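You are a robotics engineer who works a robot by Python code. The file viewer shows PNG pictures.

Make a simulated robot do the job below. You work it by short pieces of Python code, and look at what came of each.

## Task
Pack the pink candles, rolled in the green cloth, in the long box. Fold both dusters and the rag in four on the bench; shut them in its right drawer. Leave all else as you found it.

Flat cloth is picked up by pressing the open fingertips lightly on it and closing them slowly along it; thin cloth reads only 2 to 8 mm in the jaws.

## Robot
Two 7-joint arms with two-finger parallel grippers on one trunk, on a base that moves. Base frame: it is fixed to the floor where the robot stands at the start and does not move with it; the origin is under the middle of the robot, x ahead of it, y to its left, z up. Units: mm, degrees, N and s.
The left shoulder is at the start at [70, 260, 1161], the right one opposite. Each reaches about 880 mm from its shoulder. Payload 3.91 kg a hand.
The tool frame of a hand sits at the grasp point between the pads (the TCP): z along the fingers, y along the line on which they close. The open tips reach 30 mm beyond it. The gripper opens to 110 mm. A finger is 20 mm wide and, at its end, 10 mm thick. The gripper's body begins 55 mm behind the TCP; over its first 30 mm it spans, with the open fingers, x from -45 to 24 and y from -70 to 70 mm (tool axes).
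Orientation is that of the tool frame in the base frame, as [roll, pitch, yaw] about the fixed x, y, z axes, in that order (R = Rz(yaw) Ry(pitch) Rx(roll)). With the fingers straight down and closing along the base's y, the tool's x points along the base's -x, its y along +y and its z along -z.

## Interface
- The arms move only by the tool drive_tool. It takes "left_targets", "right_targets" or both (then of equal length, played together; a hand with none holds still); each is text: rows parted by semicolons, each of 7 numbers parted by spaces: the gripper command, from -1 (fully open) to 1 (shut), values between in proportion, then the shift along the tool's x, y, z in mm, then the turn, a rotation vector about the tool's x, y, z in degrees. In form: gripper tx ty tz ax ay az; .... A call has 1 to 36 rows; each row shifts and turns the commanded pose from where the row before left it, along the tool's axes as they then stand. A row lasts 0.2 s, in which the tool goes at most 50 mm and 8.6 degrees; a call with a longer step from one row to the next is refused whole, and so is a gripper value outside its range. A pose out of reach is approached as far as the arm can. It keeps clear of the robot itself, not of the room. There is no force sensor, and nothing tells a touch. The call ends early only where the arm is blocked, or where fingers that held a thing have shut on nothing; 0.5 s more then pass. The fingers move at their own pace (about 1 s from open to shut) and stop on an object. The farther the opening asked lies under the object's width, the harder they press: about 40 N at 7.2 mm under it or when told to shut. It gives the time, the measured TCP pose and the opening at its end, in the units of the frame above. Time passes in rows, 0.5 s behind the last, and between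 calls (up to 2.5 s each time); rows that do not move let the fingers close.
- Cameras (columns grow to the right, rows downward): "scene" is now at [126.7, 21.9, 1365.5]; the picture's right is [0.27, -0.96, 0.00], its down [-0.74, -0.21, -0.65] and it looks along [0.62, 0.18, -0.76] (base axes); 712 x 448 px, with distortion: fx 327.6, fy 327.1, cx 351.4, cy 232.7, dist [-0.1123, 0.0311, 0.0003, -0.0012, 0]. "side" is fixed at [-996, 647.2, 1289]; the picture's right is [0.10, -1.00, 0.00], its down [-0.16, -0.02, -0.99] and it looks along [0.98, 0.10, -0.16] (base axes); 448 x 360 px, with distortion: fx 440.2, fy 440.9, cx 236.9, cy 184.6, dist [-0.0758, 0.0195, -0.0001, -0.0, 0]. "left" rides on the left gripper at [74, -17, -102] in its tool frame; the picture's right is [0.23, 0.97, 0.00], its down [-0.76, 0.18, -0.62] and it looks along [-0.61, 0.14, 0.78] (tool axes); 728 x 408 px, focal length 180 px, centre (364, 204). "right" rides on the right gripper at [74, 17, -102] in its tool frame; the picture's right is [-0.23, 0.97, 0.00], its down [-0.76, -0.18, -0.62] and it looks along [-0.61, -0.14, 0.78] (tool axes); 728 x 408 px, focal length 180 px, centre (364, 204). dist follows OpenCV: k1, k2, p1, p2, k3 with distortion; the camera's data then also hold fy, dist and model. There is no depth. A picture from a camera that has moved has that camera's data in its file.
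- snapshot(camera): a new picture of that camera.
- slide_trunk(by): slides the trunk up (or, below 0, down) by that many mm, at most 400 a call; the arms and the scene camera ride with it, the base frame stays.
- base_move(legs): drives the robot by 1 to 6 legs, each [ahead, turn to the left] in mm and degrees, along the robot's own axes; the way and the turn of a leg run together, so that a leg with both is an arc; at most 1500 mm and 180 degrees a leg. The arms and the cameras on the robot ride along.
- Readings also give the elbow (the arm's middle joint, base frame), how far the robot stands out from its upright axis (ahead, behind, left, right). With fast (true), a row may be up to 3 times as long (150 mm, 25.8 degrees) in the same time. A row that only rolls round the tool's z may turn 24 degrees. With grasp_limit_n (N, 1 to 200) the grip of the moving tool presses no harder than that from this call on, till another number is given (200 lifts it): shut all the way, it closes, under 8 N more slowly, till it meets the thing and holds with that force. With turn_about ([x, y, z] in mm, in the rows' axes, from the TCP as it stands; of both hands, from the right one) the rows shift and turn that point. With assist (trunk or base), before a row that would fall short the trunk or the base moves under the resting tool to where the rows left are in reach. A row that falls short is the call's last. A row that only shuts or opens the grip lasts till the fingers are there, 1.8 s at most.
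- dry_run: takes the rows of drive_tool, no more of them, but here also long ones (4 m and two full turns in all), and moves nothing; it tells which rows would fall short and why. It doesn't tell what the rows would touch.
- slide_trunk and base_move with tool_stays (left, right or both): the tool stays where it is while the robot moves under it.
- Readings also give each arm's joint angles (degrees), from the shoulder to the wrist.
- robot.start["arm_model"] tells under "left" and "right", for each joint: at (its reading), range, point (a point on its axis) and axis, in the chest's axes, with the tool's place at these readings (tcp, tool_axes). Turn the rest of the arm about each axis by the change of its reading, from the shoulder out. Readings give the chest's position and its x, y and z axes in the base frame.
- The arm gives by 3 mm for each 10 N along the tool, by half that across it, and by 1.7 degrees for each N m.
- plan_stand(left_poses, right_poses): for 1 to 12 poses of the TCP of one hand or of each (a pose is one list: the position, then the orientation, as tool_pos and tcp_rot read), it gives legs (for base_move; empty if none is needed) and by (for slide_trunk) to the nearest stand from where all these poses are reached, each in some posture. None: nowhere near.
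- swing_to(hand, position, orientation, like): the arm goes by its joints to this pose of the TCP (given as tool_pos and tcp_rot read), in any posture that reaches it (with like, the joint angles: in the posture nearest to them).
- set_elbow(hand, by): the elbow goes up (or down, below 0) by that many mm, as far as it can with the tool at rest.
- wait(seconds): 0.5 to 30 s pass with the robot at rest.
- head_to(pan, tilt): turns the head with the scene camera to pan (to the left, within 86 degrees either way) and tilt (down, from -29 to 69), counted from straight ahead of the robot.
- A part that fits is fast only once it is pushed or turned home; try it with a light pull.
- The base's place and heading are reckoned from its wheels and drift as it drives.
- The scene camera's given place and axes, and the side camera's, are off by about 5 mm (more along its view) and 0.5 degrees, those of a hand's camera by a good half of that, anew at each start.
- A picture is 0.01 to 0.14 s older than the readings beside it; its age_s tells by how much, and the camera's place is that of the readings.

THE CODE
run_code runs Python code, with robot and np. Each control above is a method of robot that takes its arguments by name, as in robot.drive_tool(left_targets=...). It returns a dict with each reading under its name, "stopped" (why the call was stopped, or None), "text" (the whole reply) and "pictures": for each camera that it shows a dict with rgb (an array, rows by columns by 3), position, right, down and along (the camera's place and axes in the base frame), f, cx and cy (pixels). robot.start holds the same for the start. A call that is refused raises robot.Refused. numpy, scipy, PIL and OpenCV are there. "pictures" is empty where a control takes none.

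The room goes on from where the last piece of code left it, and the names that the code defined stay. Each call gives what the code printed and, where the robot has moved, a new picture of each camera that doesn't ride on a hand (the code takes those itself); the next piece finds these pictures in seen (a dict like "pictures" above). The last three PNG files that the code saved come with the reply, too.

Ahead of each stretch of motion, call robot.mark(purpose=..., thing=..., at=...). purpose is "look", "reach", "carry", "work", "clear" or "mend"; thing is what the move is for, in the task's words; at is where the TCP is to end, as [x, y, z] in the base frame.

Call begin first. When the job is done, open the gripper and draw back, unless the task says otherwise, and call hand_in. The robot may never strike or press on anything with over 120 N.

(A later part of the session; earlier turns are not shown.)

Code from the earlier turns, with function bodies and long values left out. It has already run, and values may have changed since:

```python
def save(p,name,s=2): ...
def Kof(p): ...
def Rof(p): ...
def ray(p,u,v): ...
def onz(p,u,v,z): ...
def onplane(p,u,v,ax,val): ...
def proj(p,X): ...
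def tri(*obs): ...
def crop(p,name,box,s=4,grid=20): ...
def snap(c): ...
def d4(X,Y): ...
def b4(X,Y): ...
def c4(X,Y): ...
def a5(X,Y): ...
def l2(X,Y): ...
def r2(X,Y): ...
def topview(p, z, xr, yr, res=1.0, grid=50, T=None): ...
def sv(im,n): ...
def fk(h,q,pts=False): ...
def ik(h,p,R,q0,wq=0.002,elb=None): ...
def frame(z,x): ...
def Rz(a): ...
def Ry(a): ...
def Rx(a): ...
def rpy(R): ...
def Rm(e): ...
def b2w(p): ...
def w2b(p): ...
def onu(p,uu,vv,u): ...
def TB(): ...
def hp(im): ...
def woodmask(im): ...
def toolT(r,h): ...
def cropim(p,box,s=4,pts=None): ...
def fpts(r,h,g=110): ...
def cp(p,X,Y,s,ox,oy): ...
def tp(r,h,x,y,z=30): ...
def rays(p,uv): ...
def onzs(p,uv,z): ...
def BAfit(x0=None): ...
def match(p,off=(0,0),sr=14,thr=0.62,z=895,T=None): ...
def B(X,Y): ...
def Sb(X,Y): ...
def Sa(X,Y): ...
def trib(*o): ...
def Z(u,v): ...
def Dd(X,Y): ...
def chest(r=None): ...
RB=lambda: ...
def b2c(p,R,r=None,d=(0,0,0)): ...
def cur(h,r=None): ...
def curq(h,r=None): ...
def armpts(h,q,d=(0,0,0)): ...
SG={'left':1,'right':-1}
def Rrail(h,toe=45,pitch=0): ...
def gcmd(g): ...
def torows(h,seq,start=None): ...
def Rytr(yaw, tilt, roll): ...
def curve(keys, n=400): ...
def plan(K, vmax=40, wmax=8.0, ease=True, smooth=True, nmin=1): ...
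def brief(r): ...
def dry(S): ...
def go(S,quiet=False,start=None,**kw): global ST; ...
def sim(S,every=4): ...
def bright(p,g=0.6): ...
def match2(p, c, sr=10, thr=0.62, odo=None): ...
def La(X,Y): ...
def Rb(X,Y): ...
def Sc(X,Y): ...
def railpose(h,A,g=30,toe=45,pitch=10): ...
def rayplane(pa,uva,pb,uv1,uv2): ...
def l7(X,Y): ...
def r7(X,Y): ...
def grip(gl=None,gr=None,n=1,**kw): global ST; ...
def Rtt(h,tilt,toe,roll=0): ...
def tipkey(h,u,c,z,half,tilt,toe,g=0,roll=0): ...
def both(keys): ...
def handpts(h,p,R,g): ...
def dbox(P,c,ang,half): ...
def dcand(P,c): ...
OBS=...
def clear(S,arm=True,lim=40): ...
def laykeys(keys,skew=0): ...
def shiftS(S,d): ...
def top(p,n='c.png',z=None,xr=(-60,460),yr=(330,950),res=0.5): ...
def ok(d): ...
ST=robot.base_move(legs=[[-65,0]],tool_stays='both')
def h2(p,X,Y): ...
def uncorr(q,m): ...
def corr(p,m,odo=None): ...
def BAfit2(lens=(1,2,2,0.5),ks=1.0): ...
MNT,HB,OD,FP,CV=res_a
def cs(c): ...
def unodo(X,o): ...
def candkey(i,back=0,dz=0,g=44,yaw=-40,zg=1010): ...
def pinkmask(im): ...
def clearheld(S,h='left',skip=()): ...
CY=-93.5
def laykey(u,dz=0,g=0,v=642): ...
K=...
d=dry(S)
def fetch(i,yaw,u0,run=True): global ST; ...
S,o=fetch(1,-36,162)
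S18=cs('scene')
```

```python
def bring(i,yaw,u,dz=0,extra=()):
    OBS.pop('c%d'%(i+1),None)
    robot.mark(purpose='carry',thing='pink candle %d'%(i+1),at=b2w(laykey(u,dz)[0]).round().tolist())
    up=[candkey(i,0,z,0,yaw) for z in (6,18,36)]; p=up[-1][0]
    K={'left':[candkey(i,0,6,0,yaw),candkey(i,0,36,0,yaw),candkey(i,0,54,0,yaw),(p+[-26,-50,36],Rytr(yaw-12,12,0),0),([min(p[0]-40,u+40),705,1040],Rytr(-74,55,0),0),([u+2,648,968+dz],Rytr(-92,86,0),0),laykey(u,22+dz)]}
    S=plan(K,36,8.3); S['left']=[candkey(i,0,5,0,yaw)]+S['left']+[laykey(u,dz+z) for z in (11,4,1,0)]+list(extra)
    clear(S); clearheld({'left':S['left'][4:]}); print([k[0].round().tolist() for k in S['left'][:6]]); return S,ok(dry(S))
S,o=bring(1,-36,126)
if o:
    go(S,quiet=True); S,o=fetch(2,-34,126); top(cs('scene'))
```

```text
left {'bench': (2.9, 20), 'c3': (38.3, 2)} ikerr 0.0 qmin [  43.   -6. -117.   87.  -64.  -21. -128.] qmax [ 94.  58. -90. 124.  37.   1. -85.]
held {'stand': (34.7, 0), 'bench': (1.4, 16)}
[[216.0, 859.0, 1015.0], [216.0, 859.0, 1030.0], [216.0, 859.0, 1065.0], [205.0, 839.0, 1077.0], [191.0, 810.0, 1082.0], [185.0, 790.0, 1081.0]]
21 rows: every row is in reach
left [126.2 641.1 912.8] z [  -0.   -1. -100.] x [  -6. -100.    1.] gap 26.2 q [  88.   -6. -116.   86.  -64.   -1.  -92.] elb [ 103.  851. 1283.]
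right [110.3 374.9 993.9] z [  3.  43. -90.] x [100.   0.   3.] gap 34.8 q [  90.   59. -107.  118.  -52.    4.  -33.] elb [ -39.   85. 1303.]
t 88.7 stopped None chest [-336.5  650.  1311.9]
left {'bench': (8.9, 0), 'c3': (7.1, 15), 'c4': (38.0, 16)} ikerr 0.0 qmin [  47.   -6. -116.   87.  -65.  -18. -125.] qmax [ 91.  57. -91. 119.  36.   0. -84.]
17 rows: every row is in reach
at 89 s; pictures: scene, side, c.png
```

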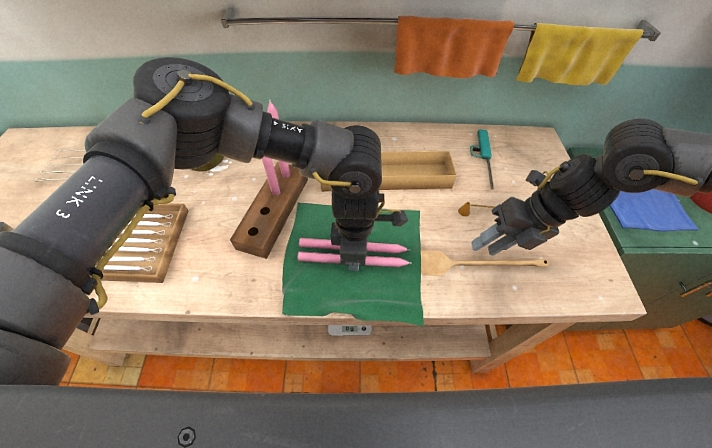

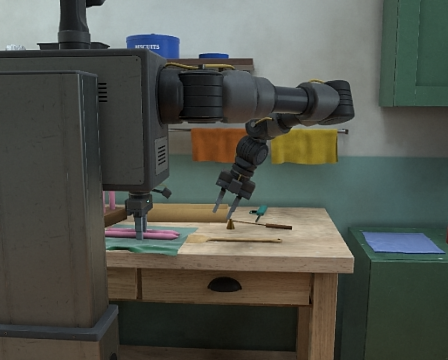

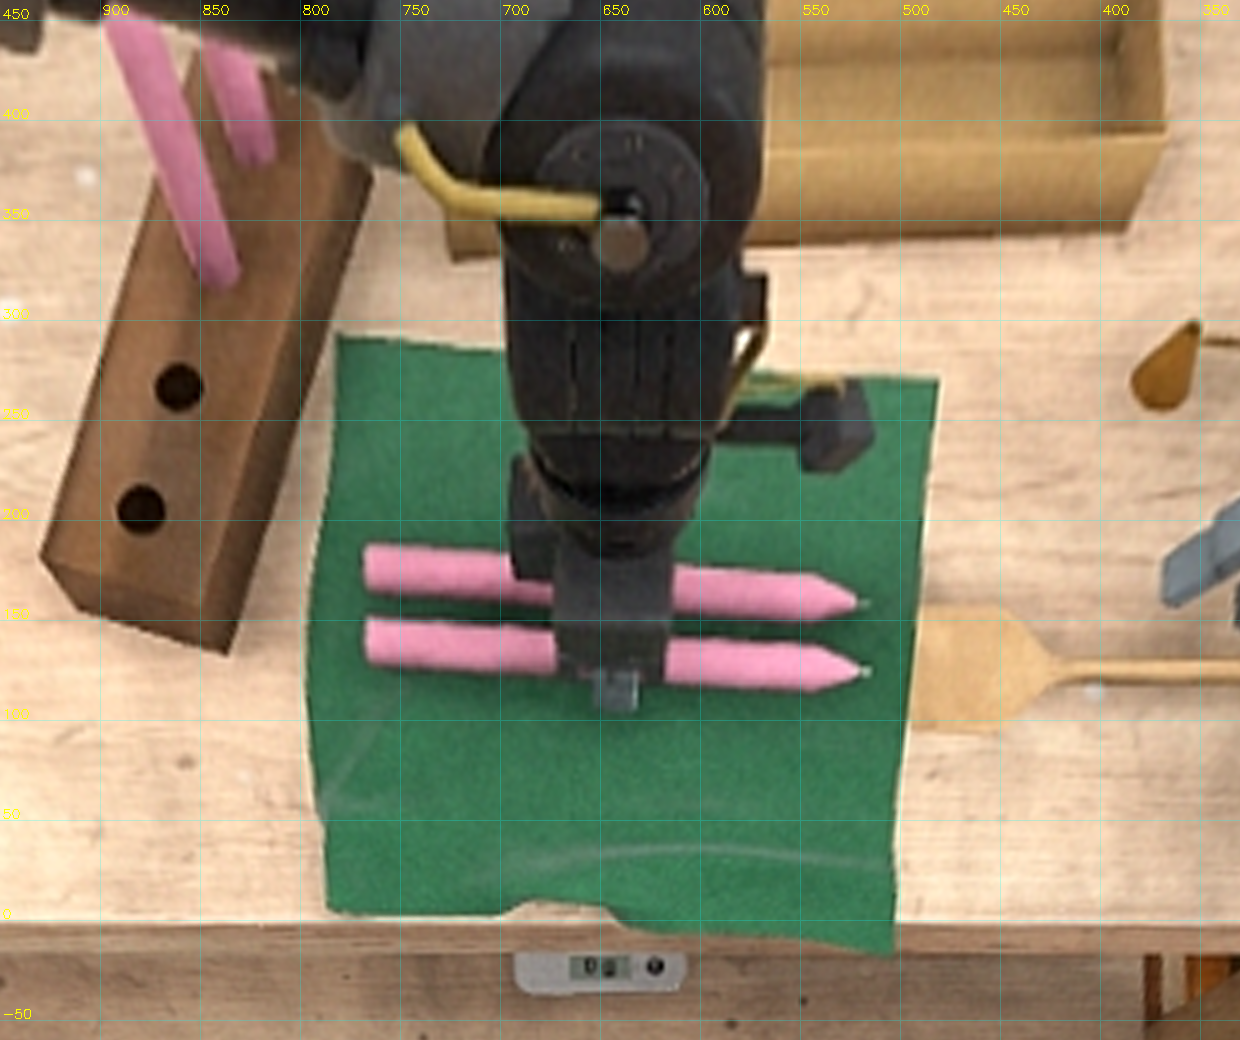

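```python
go(S,quiet=True); grip(gl=0,grasp_limit_n=14)
S19=cs('scene'); top(S19,z=HB+12); sv(cropim(cs('left'),(260,90,470,280),4),'a.png')
```

```text
left [ 273.3  840.3 1011.3] z [ 83. -56.  -0.] x [ -0.  -0. 100.] gap 20.2 q [  47.   46.  -90.   99.   34.   -8. -124.] elb [ -64. 1164. 1117.]
right [110.2 375.1 994.1] z [  3.  43. -90.] x [100.   0.   3.] gap 34.8 q [  91.   59. -109.  118.  -51.    4.  -33.] elb [ -38.   86. 1306.]
t 94.4 stopped None chest [-336.8  650.2 1311.7]
at 94 s; pictures: scene, side, c.png, a.png
```

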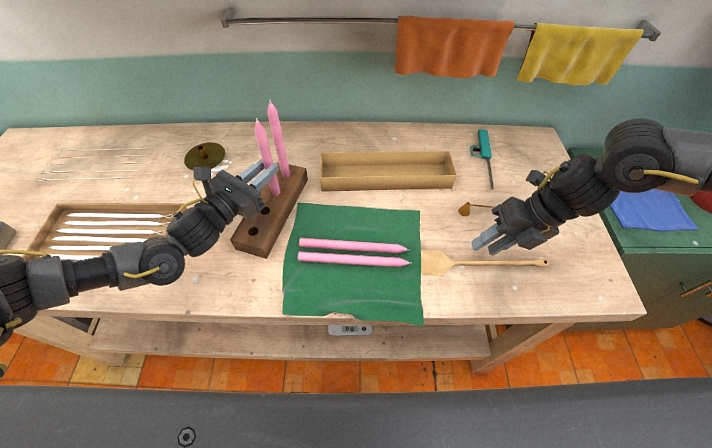

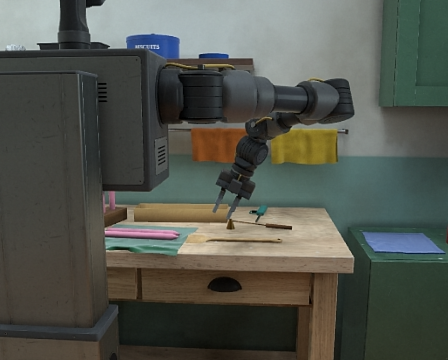

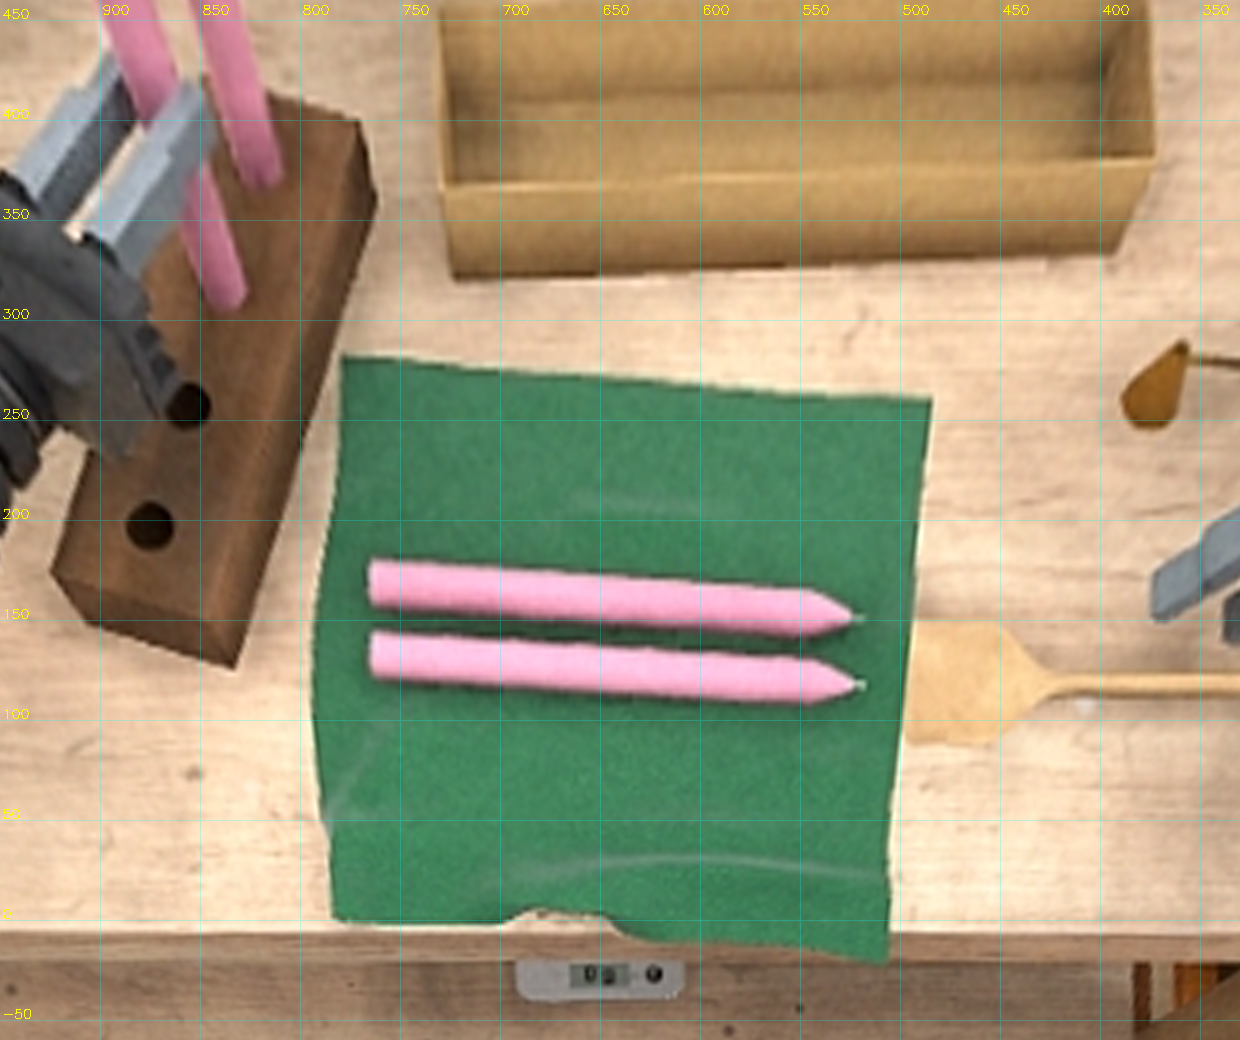

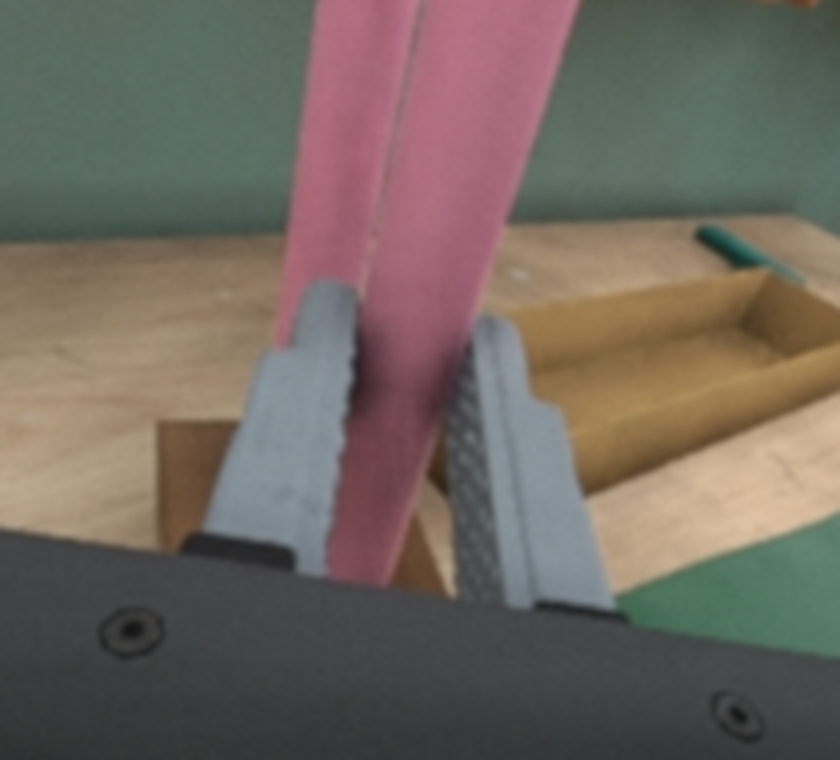

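```python
S,o=bring(2,-34,91,dz=2.5,extra=[laykey(u,z) for u,z in((95,2.5),(99,2.5),(103,2.5),(106,2),(107.5,1),(107.5,0))])
if o:
    go(S,quiet=True); S,o=fetch(3,-32,107); top(cs('scene'),z=HB+12)
```

```text
left {'bench': (2.9, 26), 'c4': (38.6, 2)} ikerr 0.0 qmin [  47.   -6. -118.   91.  -65.  -21. -123.] qmax [ 94.  51. -89. 121.  34.  -2. -78.]
held {'stand': (35.0, 0), 'bench': (1.4, 22)}
[[273.0, 840.0, 1015.0], [273.0, 840.0, 1031.0], [273.0, 840.0, 1065.0], [264.0, 819.0, 1077.0], [248.0, 791.0, 1082.0], [230.0, 773.0, 1080.0]]
27 rows: every row is in reach
left [108.6 640.7 912.9] z [  -0.   -0. -100.] x [  -6. -100.    0.] gap 26.2 q [  89.   -6. -118.   91.  -62.   -1.  -88.] elb [ 103.  848. 1289.]
right [110.2 374.9 994. ] z [  3.  43. -90.] x [100.   0.   3.] gap 34.8 q [  92.   59. -109.  118.  -51.    4.  -33.] elb [ -38.   86. 1306.]
t 100.7 stopped None chest [-336.6  650.  1310. ]
left {'stand': (33.9, 16), 'bench': (9.0, 0), 'c4': (7.2, 15)} ikerr 0.0 qmin [  51.   -6. -117.   88.  -64.  -19. -120.] qmax [ 93.  53. -91. 121.  34.  -0. -80.]
17 rows: every row is in reach
at 101 s; pictures: scene, side, c.png
```

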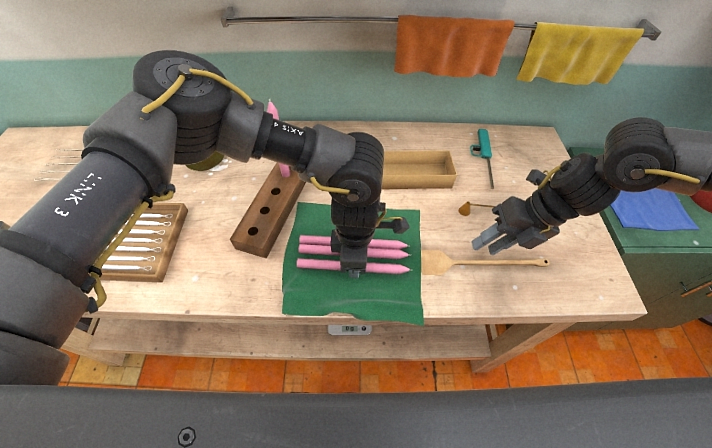

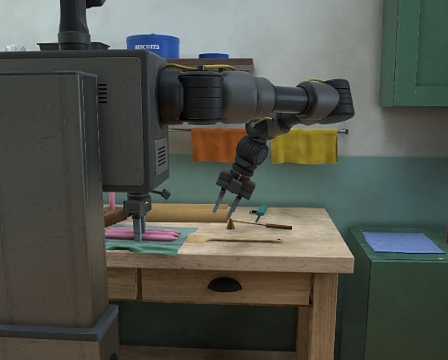

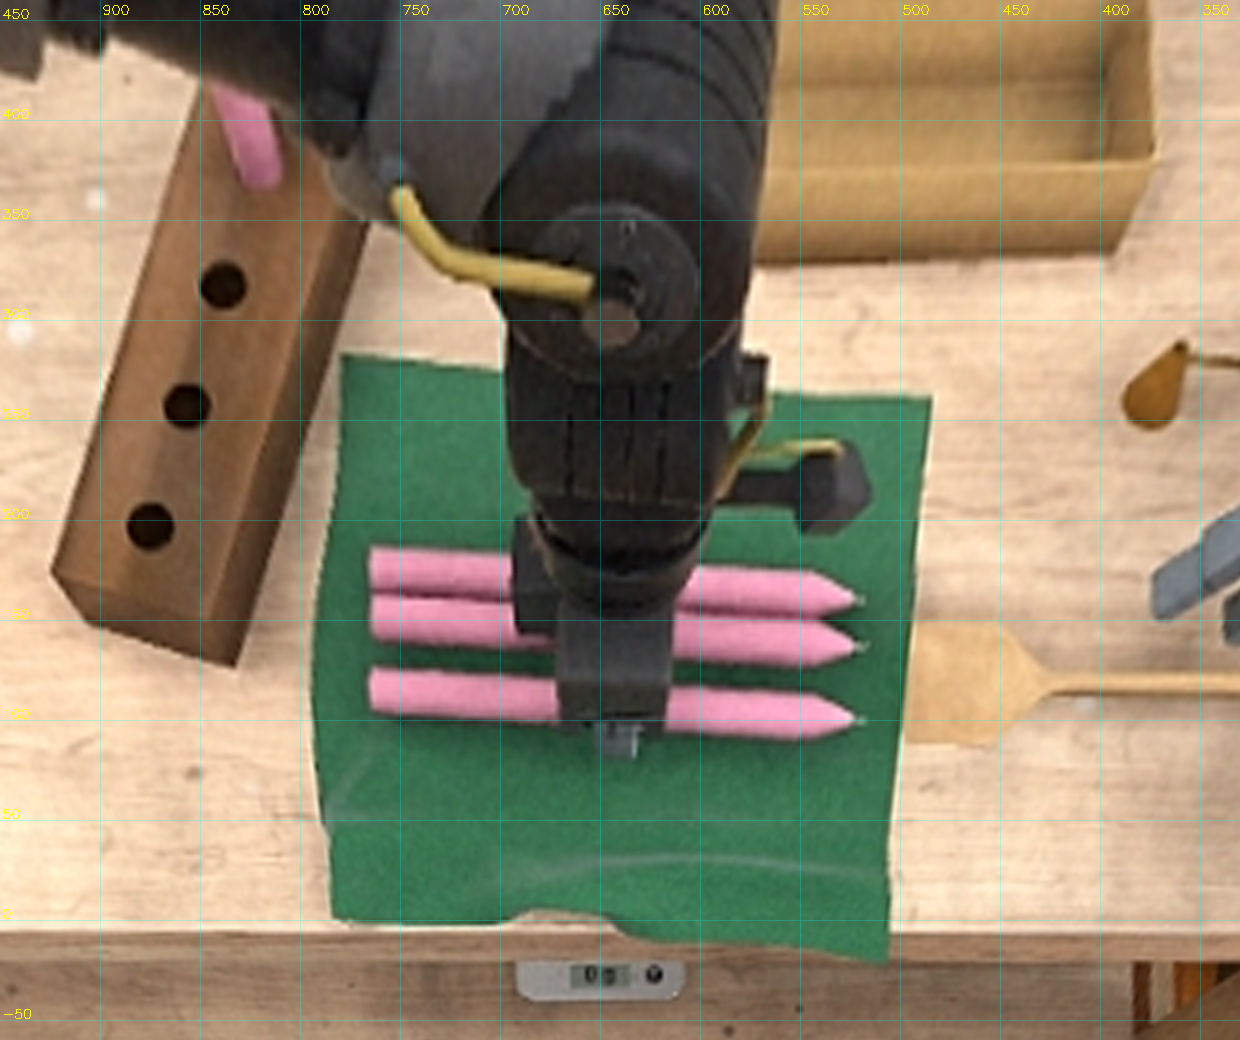

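```python
go(S,quiet=True); grip(gl=0,grasp_limit_n=14)
S20=cs('scene'); top(S20,z=HB+12); sv(cropim(cs('left'),(260,90,470,280),4),'a.png')
def wicks(p,z=HB+12):
    im=topview(p,z,(0,320),(480,820),0.5,0,TB()); m=pinkmask(im)
    for v in (745,642,565):
        col=m[:,int((820-v)/.5)-6:int((820-v)/.5)+6].mean(1)>.5; e=np.flatnonzero(np.diff(col.astype(int))); print(v,320-e*.5)
wicks(S20)
```

```text
left [ 330.2  824.1 1010.1] z [ 85. -53.   0.] x [ -0.   0. 100.] gap 20.2 q [  51.   39.  -90.   88.   32.   -9. -119.] elb [ -29. 1128. 1113.]
right [110.2 375.2 994.1] z [  3.  43. -90.] x [100.   0.   3.] gap 34.8 q [  91.   59. -109.  118.  -51.    4.  -33.] elb [ -38.   86. 1306.]
t 106.8 stopped None chest [-336.7  650.3 1310.3]
745 [183.5 159.5 158.5 139.  124.  103. ]
642 [174.  152.  148.5 132.5 118.  112.5 108.   96. ]
565 [169.5 128.  113.5  92. ]
at 107 s; pictures: scene, side, c.png, a.png
```

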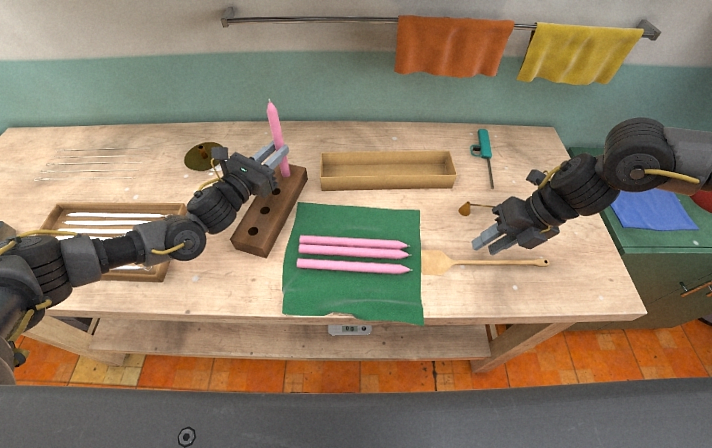

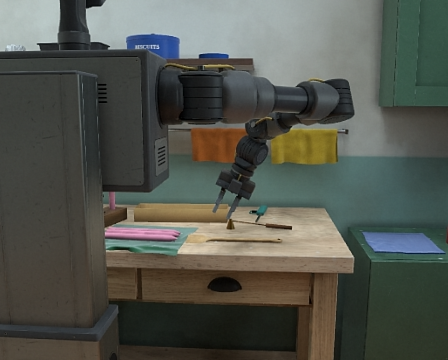

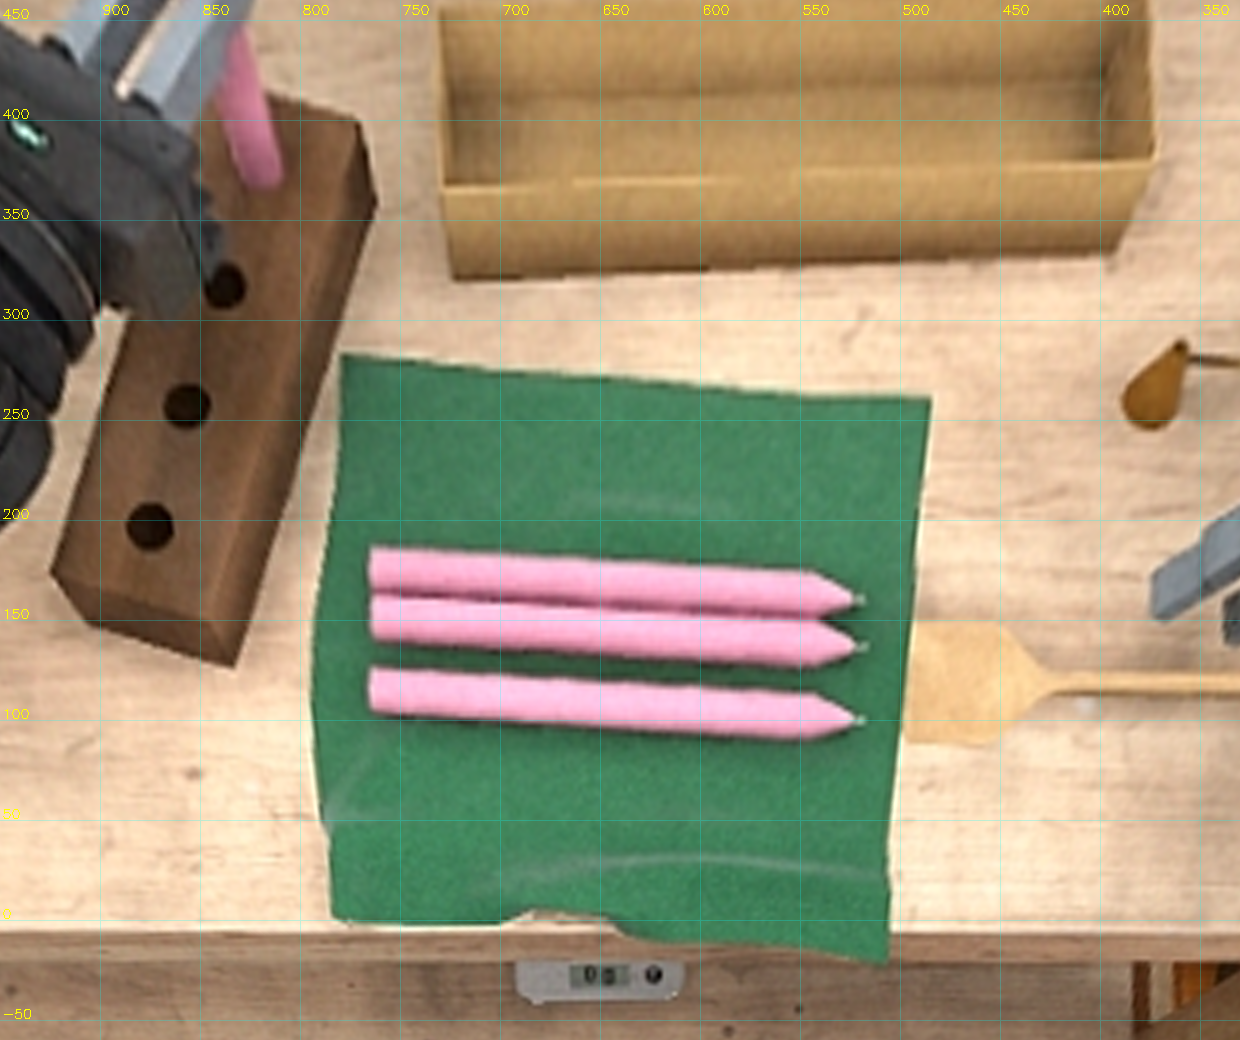

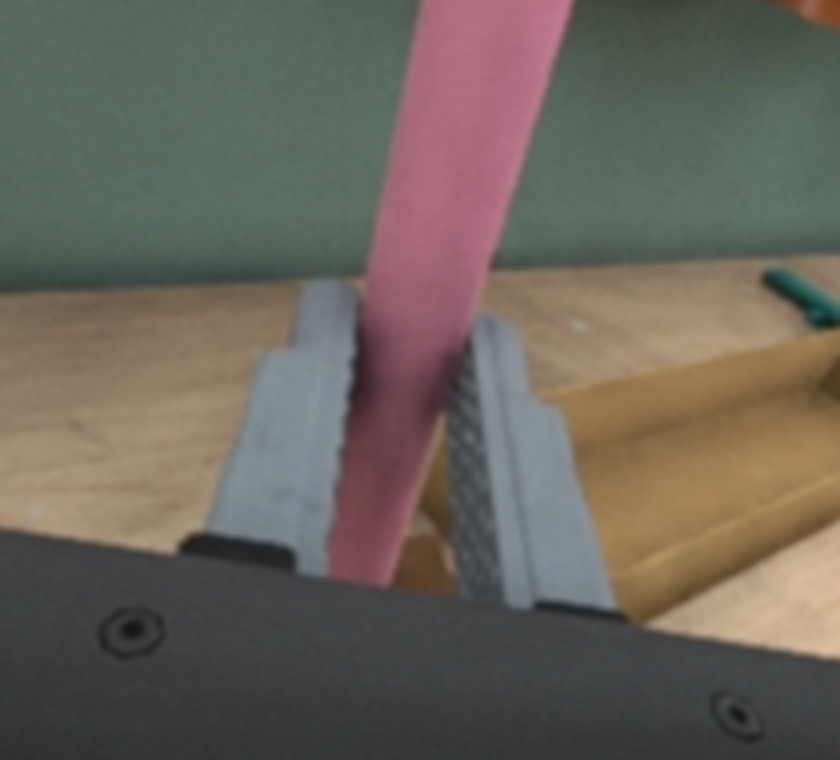

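```python
S,o=bring(3,-32,156,dz=21)
if o:
    go(S,quiet=True); robot.mark(purpose='clear',thing='pink candle 4',at=b2w(laykey(156,60)[0]).round().tolist()); grip(gl=25)
    S21=cs('scene'); top(S21,z=HB+12); sv(np.hstack([cropim(cs('left'),(260,20,470,280),4),cropim(cs('right'),(160,20,370,280),4)]),'a.png')
```

```text
left {'stand': (38.8, 0), 'bench': (23.9, 21)} ikerr 0.0 qmin [  52.   -7. -118.   82.  -64.  -16. -119.] qmax [ 96.  43. -89. 108.  32.   7. -88.]
held {'stand': (34.0, 0), 'bench': (22.4, 17)}
[[331.0, 823.0, 1015.0], [331.0, 823.0, 1029.0], [331.0, 823.0, 1063.0], [323.0, 806.0, 1076.0], [308.0, 777.0, 1082.0], [293.0, 762.0, 1081.0]]
22 rows: every row is in reach
left [156.2 641.6 933.5] z [  -0.    0. -100.] x [  -6. -100.   -0.] gap 25.3 q [  91.   -6. -117.   81.  -64.    5.  -96.] elb [ 103.  846. 1302.]
right [110.2 374.9 994. ] z [  3.  43. -90.] x [100.   0.   3.] gap 34.8 q [  91.   59. -109.  118.  -51.    4.  -33.] elb [ -38.   86. 1306.]
t 112.0 stopped None chest [-336.6  650.  1311. ]
at 112 s; pictures: scene, side, c.png, a.png
```

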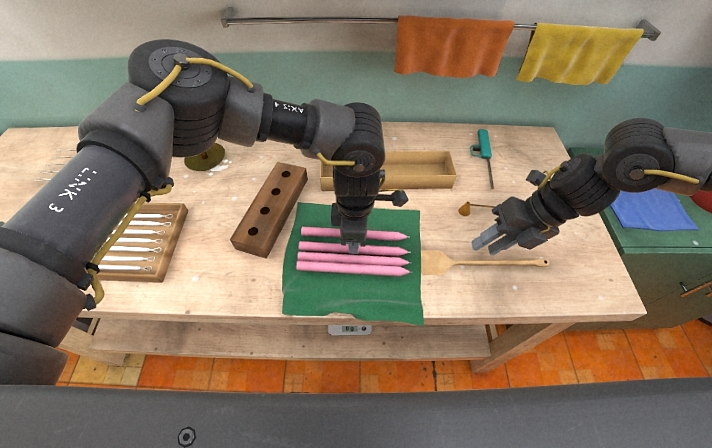

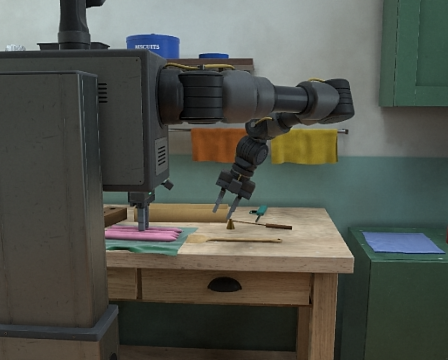

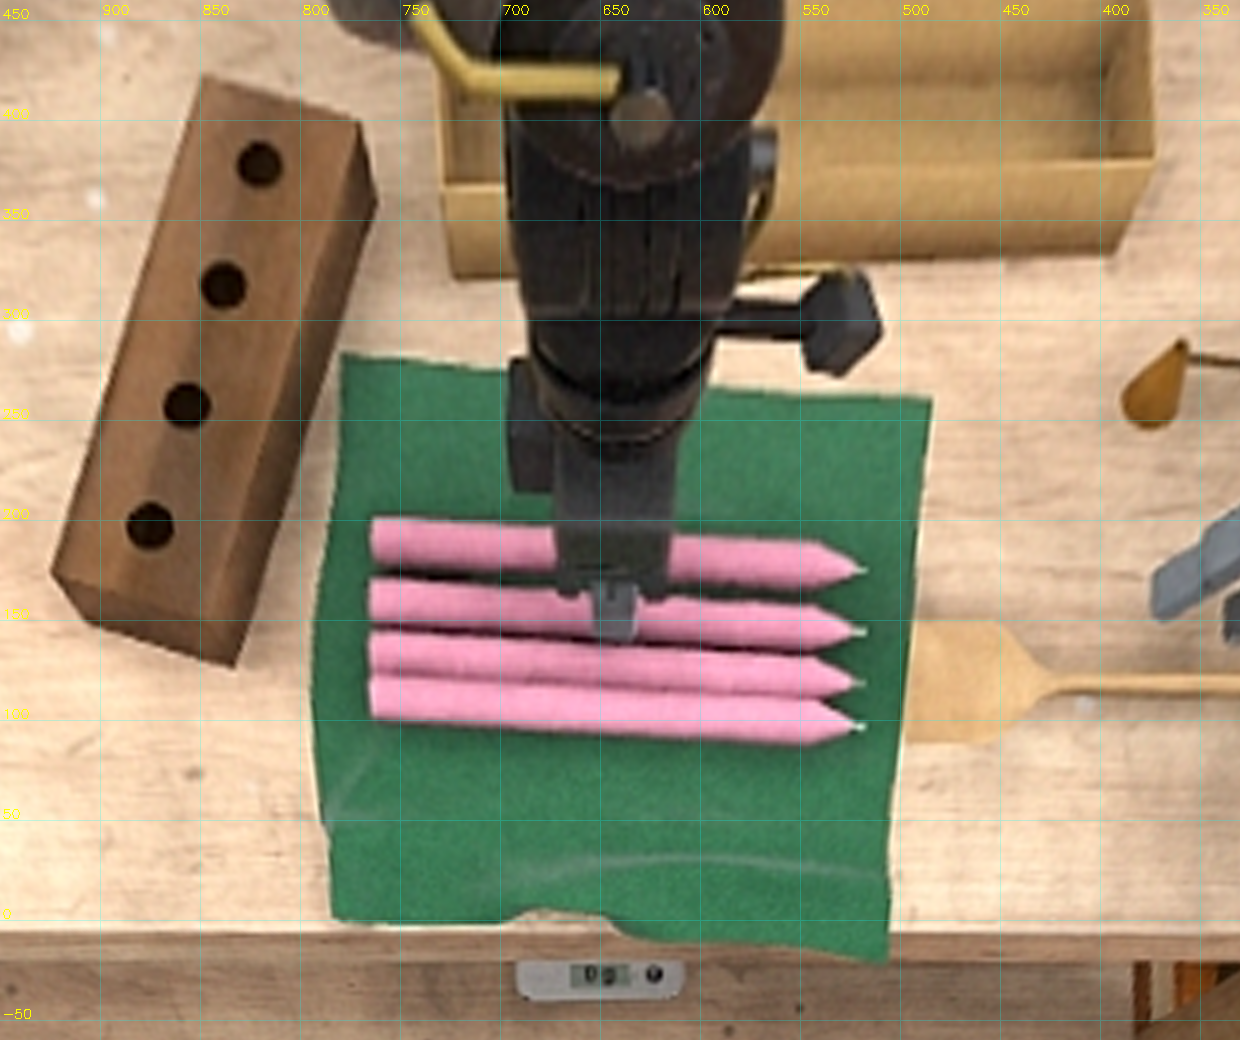

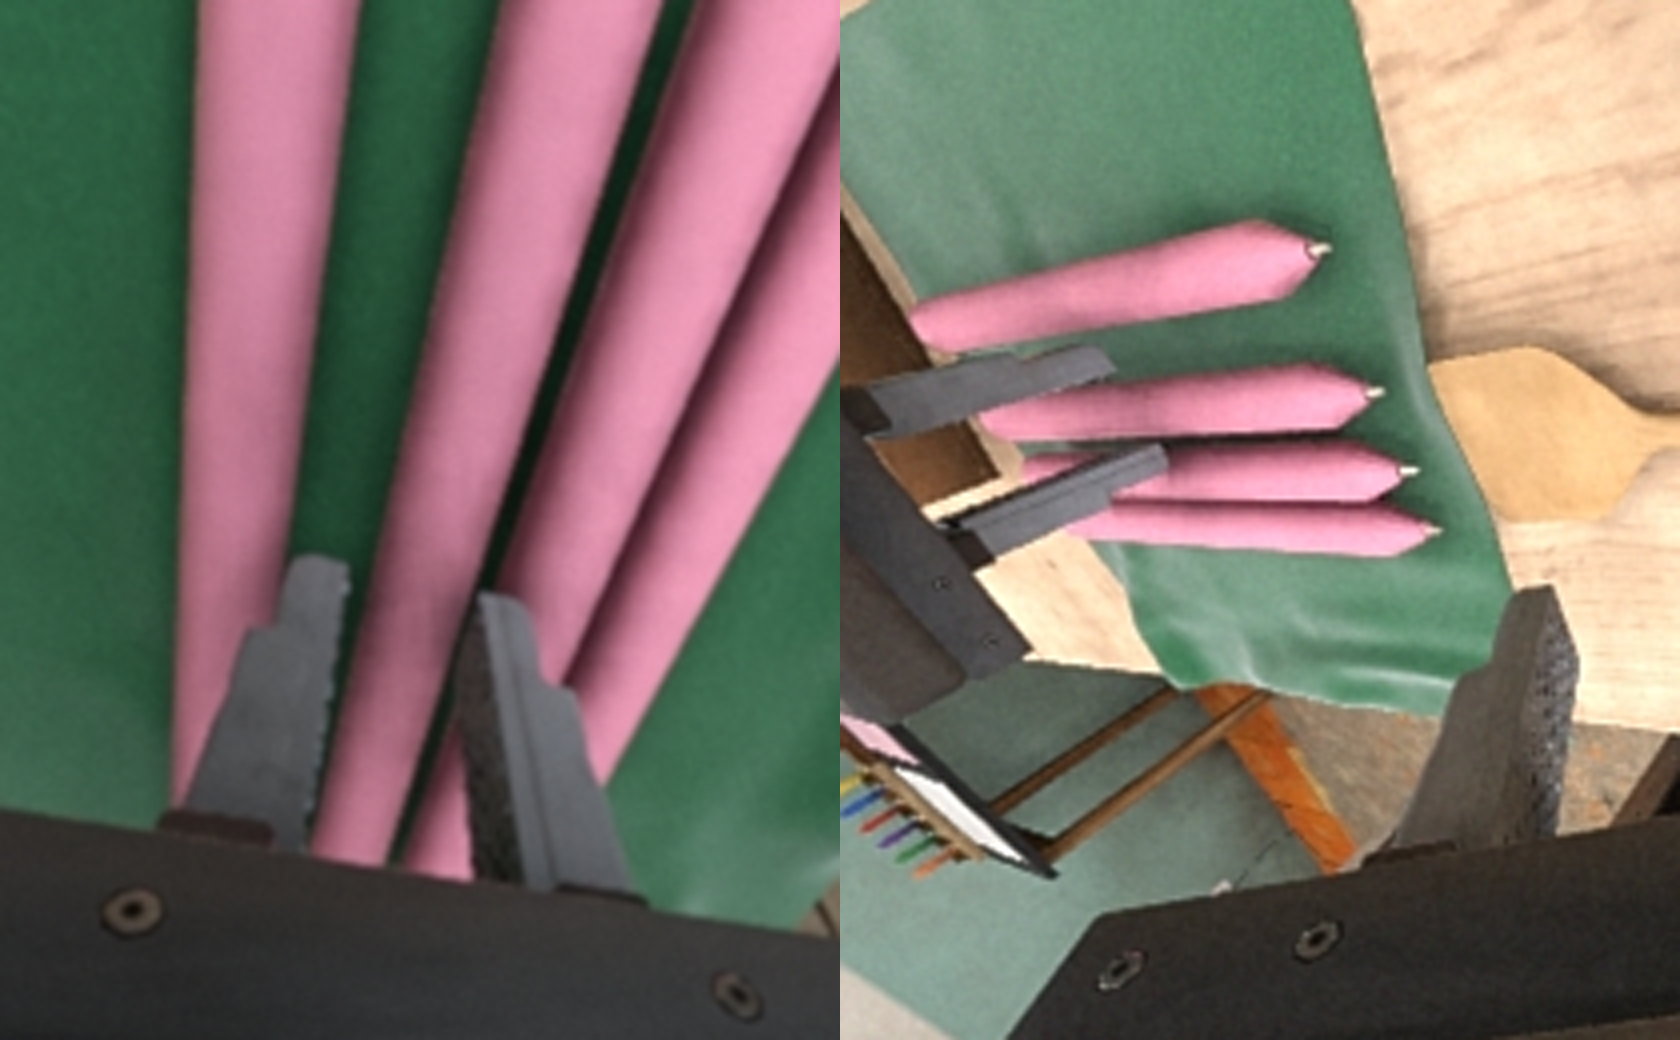

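```python
def vkey(h,u,v,z,head,g,tilt=0,lean=0):
    # tips at (u,v,z); head: heading of tool x; tilt>0: fingers point away from the robot; lean>0: fingers point inward
    R=Ry(-tilt)@Rx(-SG[h]*lean)@Rytr(head,90,0); return (np.array([u,v,z],float)-30*R[:,2],R,g)
print(vkey('left',0,0,0,0,0,10,20)[1][:,2]*100)
robot.mark(purpose='reach',thing="the green cloth's near corners",at=b2w([14,764,911]).round().tolist())
K={'left':[vkey('left',152,645,930,-90,26),vkey('left',80,720,945,-45,30),vkey('left',18,762,915,-4,32),vkey('left',14,764,896,-2,32)],
   'right':[vkey('right',95,410,955,0,34,2,22),vkey('right',50,480,935,0,33,0,10),vkey('right',6,524,910,-2,32),vkey('right',3,526,896,-2,32)]}
S=plan(K,32,8.3); clear(S); d=dry(S)
if ok(d):
    go(S); L22=cs('left'); R22=cs('right'); S22=cs('scene')
    sv(np.vstack([cropim(L22,(200,40,530,230),5),cropim(R22,(200,40,530,230),5)]),'a.png')
    sv(np.hstack([topview(L22,HB+1,(-40,120),(690,850),0.25,20,TB()),topview(R22,HB+1,(-40,120),(450,610),0.25,20,TB())]),'b.png')
```

```text
[ 16.3 -34.2 -92.5]
left {'bench': (16.1, 12)} ikerr 0.0 qmin [  86.   -6. -115.   84.  -72.  -17.  -93.] qmax [  93.   12. -109.  125.  -65.    5.   18.]
right {'bench': (16.1, 12)} ikerr 0.0 qmin [  87.   13. -117.  120.  -70.  -20.  -29.] qmax [  91.   57. -109.  131.  -52.    1.   26.]
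13 rows: every row is in reach
left [ 13.8 765.3 925.4] z [   1.   -0. -100.] x [100.  -4.   1.] gap 31.2 q [  86.   12. -114.  124.  -71.  -18.   18.] elb [ 103.  966. 1271.]
right [  3.8 525.8 925.6] z [  -0.   -0. -100.] x [100.  -4.  -0.] gap 31.9 q [  86.   14. -116.  128.  -70.  -19.   26.] elb [ 111.  336. 1273.]
t 115.4 stopped None chest [-336.3  650.  1311.5]
at 115 s; pictures: scene, side, a.png, b.png
```

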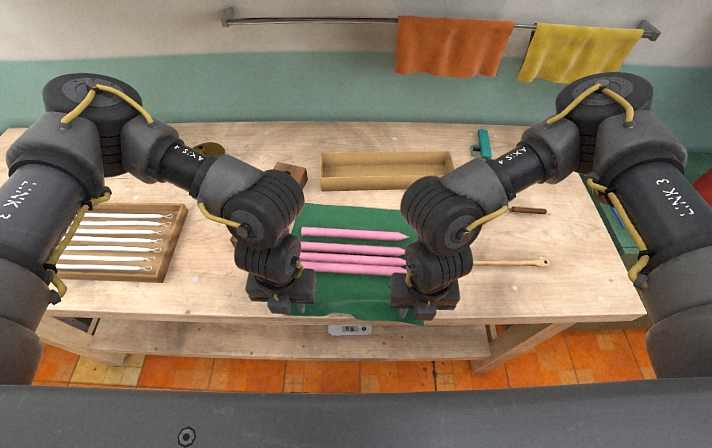

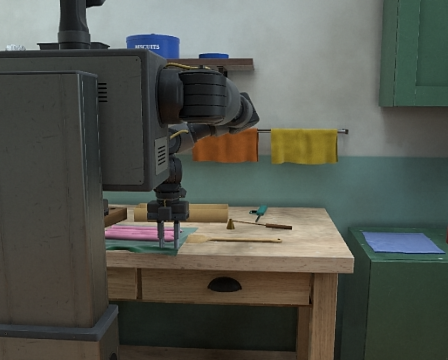

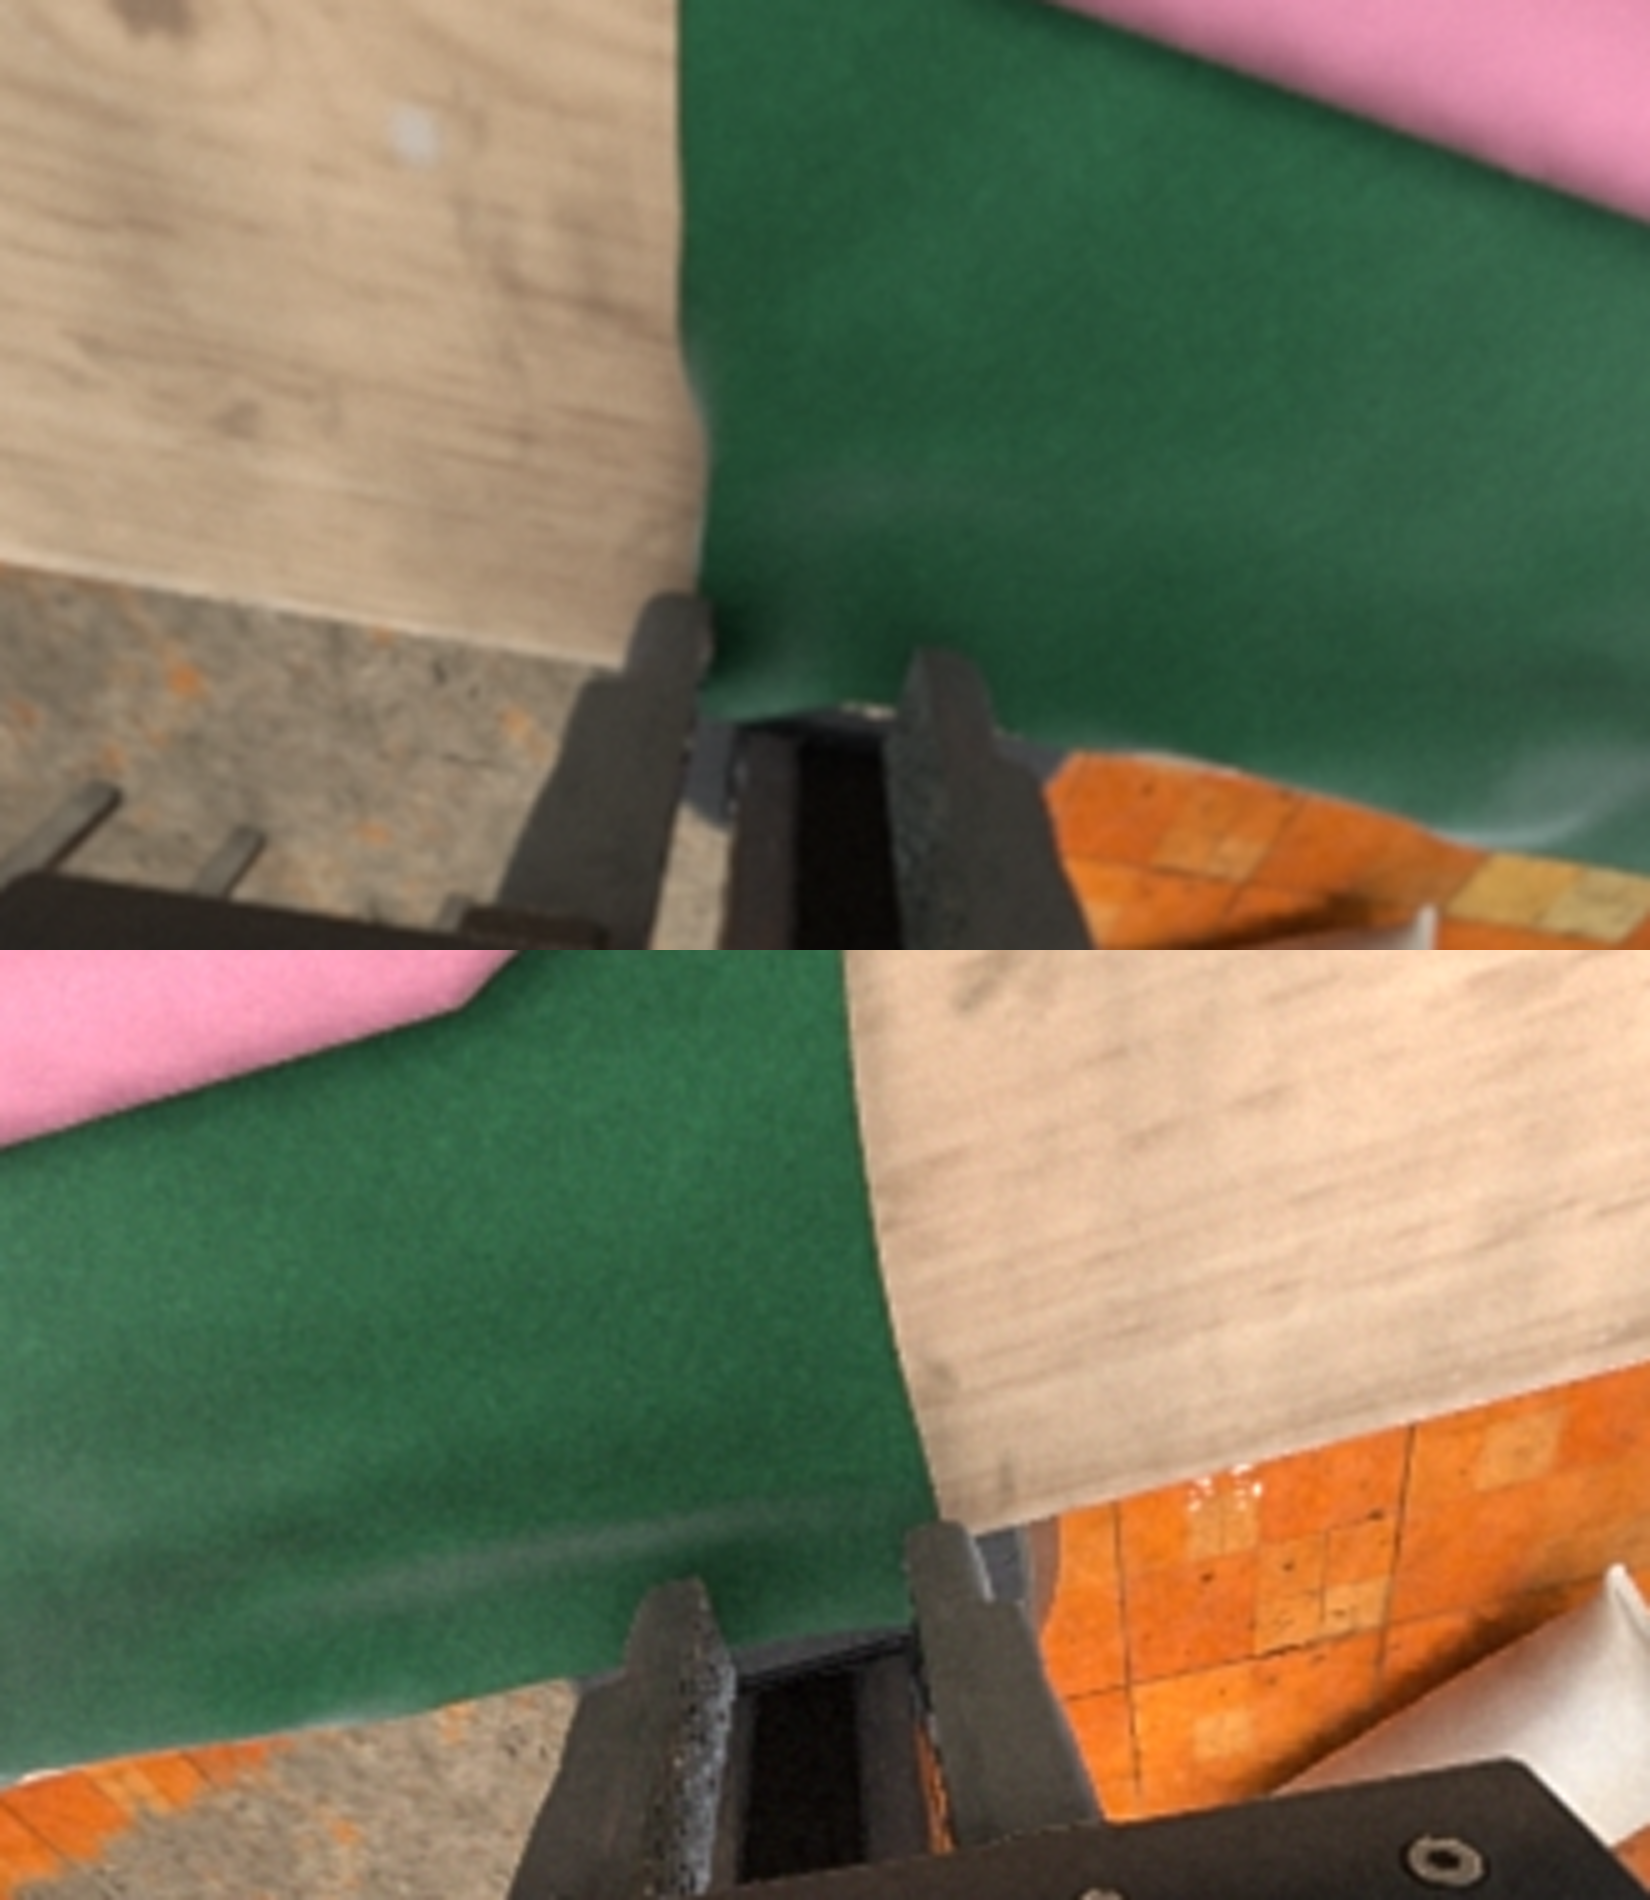

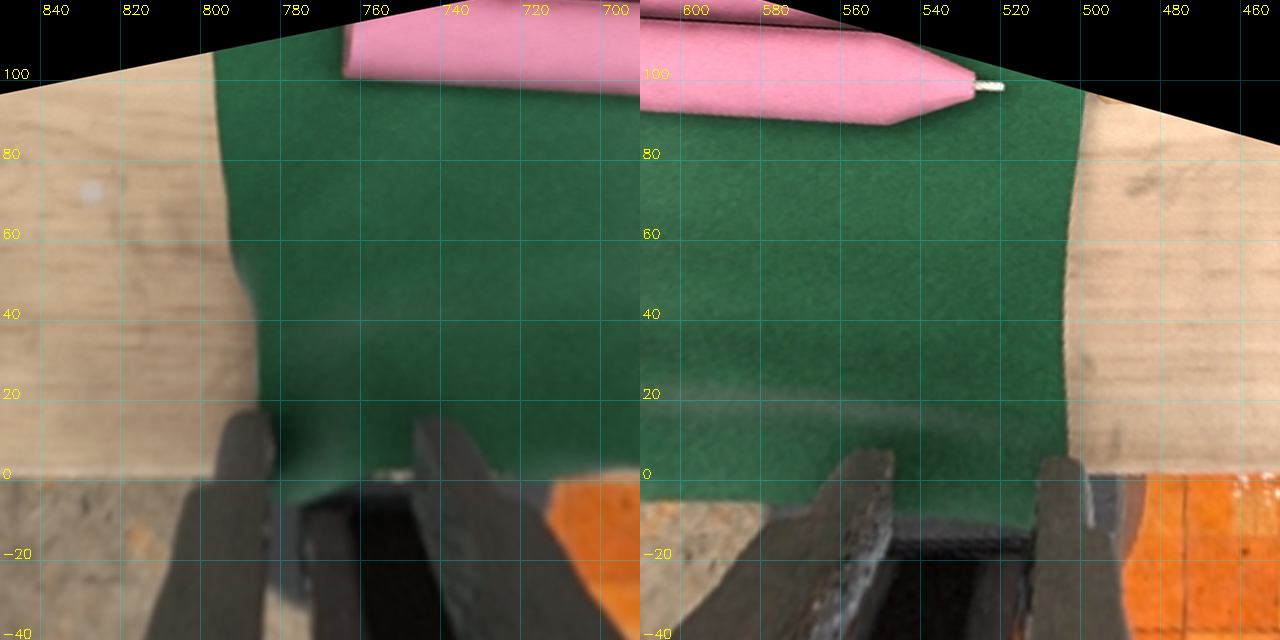

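```python
PL=(12,762);PR=(5,527)
S={'left':[vkey('left',*PL,z,-2,32) for z in (888,883,880.5,879.5)],'right':[vkey('right',*PR,z,-2,32) for z in (888,883,880.5,879.5)]}
go(S); CMD={h:S[h][-1][:2] for h in S}
L23=cs('left'); R23=cs('right'); sv(np.vstack([cropim(L23,(260,110,470,230),7),cropim(R23,(260,110,470,230),7)]),'a.png')
```

```text
left [ 12.1 761.7 911.7] z [  -0.    0. -100.] x [100.  -4.  -0.] gap 31.2 q [  84.   11. -115.  122.  -71.  -19.   16.] elb [ 102.  962. 1258.]
right [  4.5 527.8 911.4] z [   1.   -0. -100.] x [100.  -3.   1.] gap 31.7 q [  84.   13. -117.  126.  -70.  -22.   24.] elb [ 110.  337. 1260.]
t 116.5 stopped None chest [-337.2  650.1 1311.7]
at 117 s; pictures: scene, side, a.png
```

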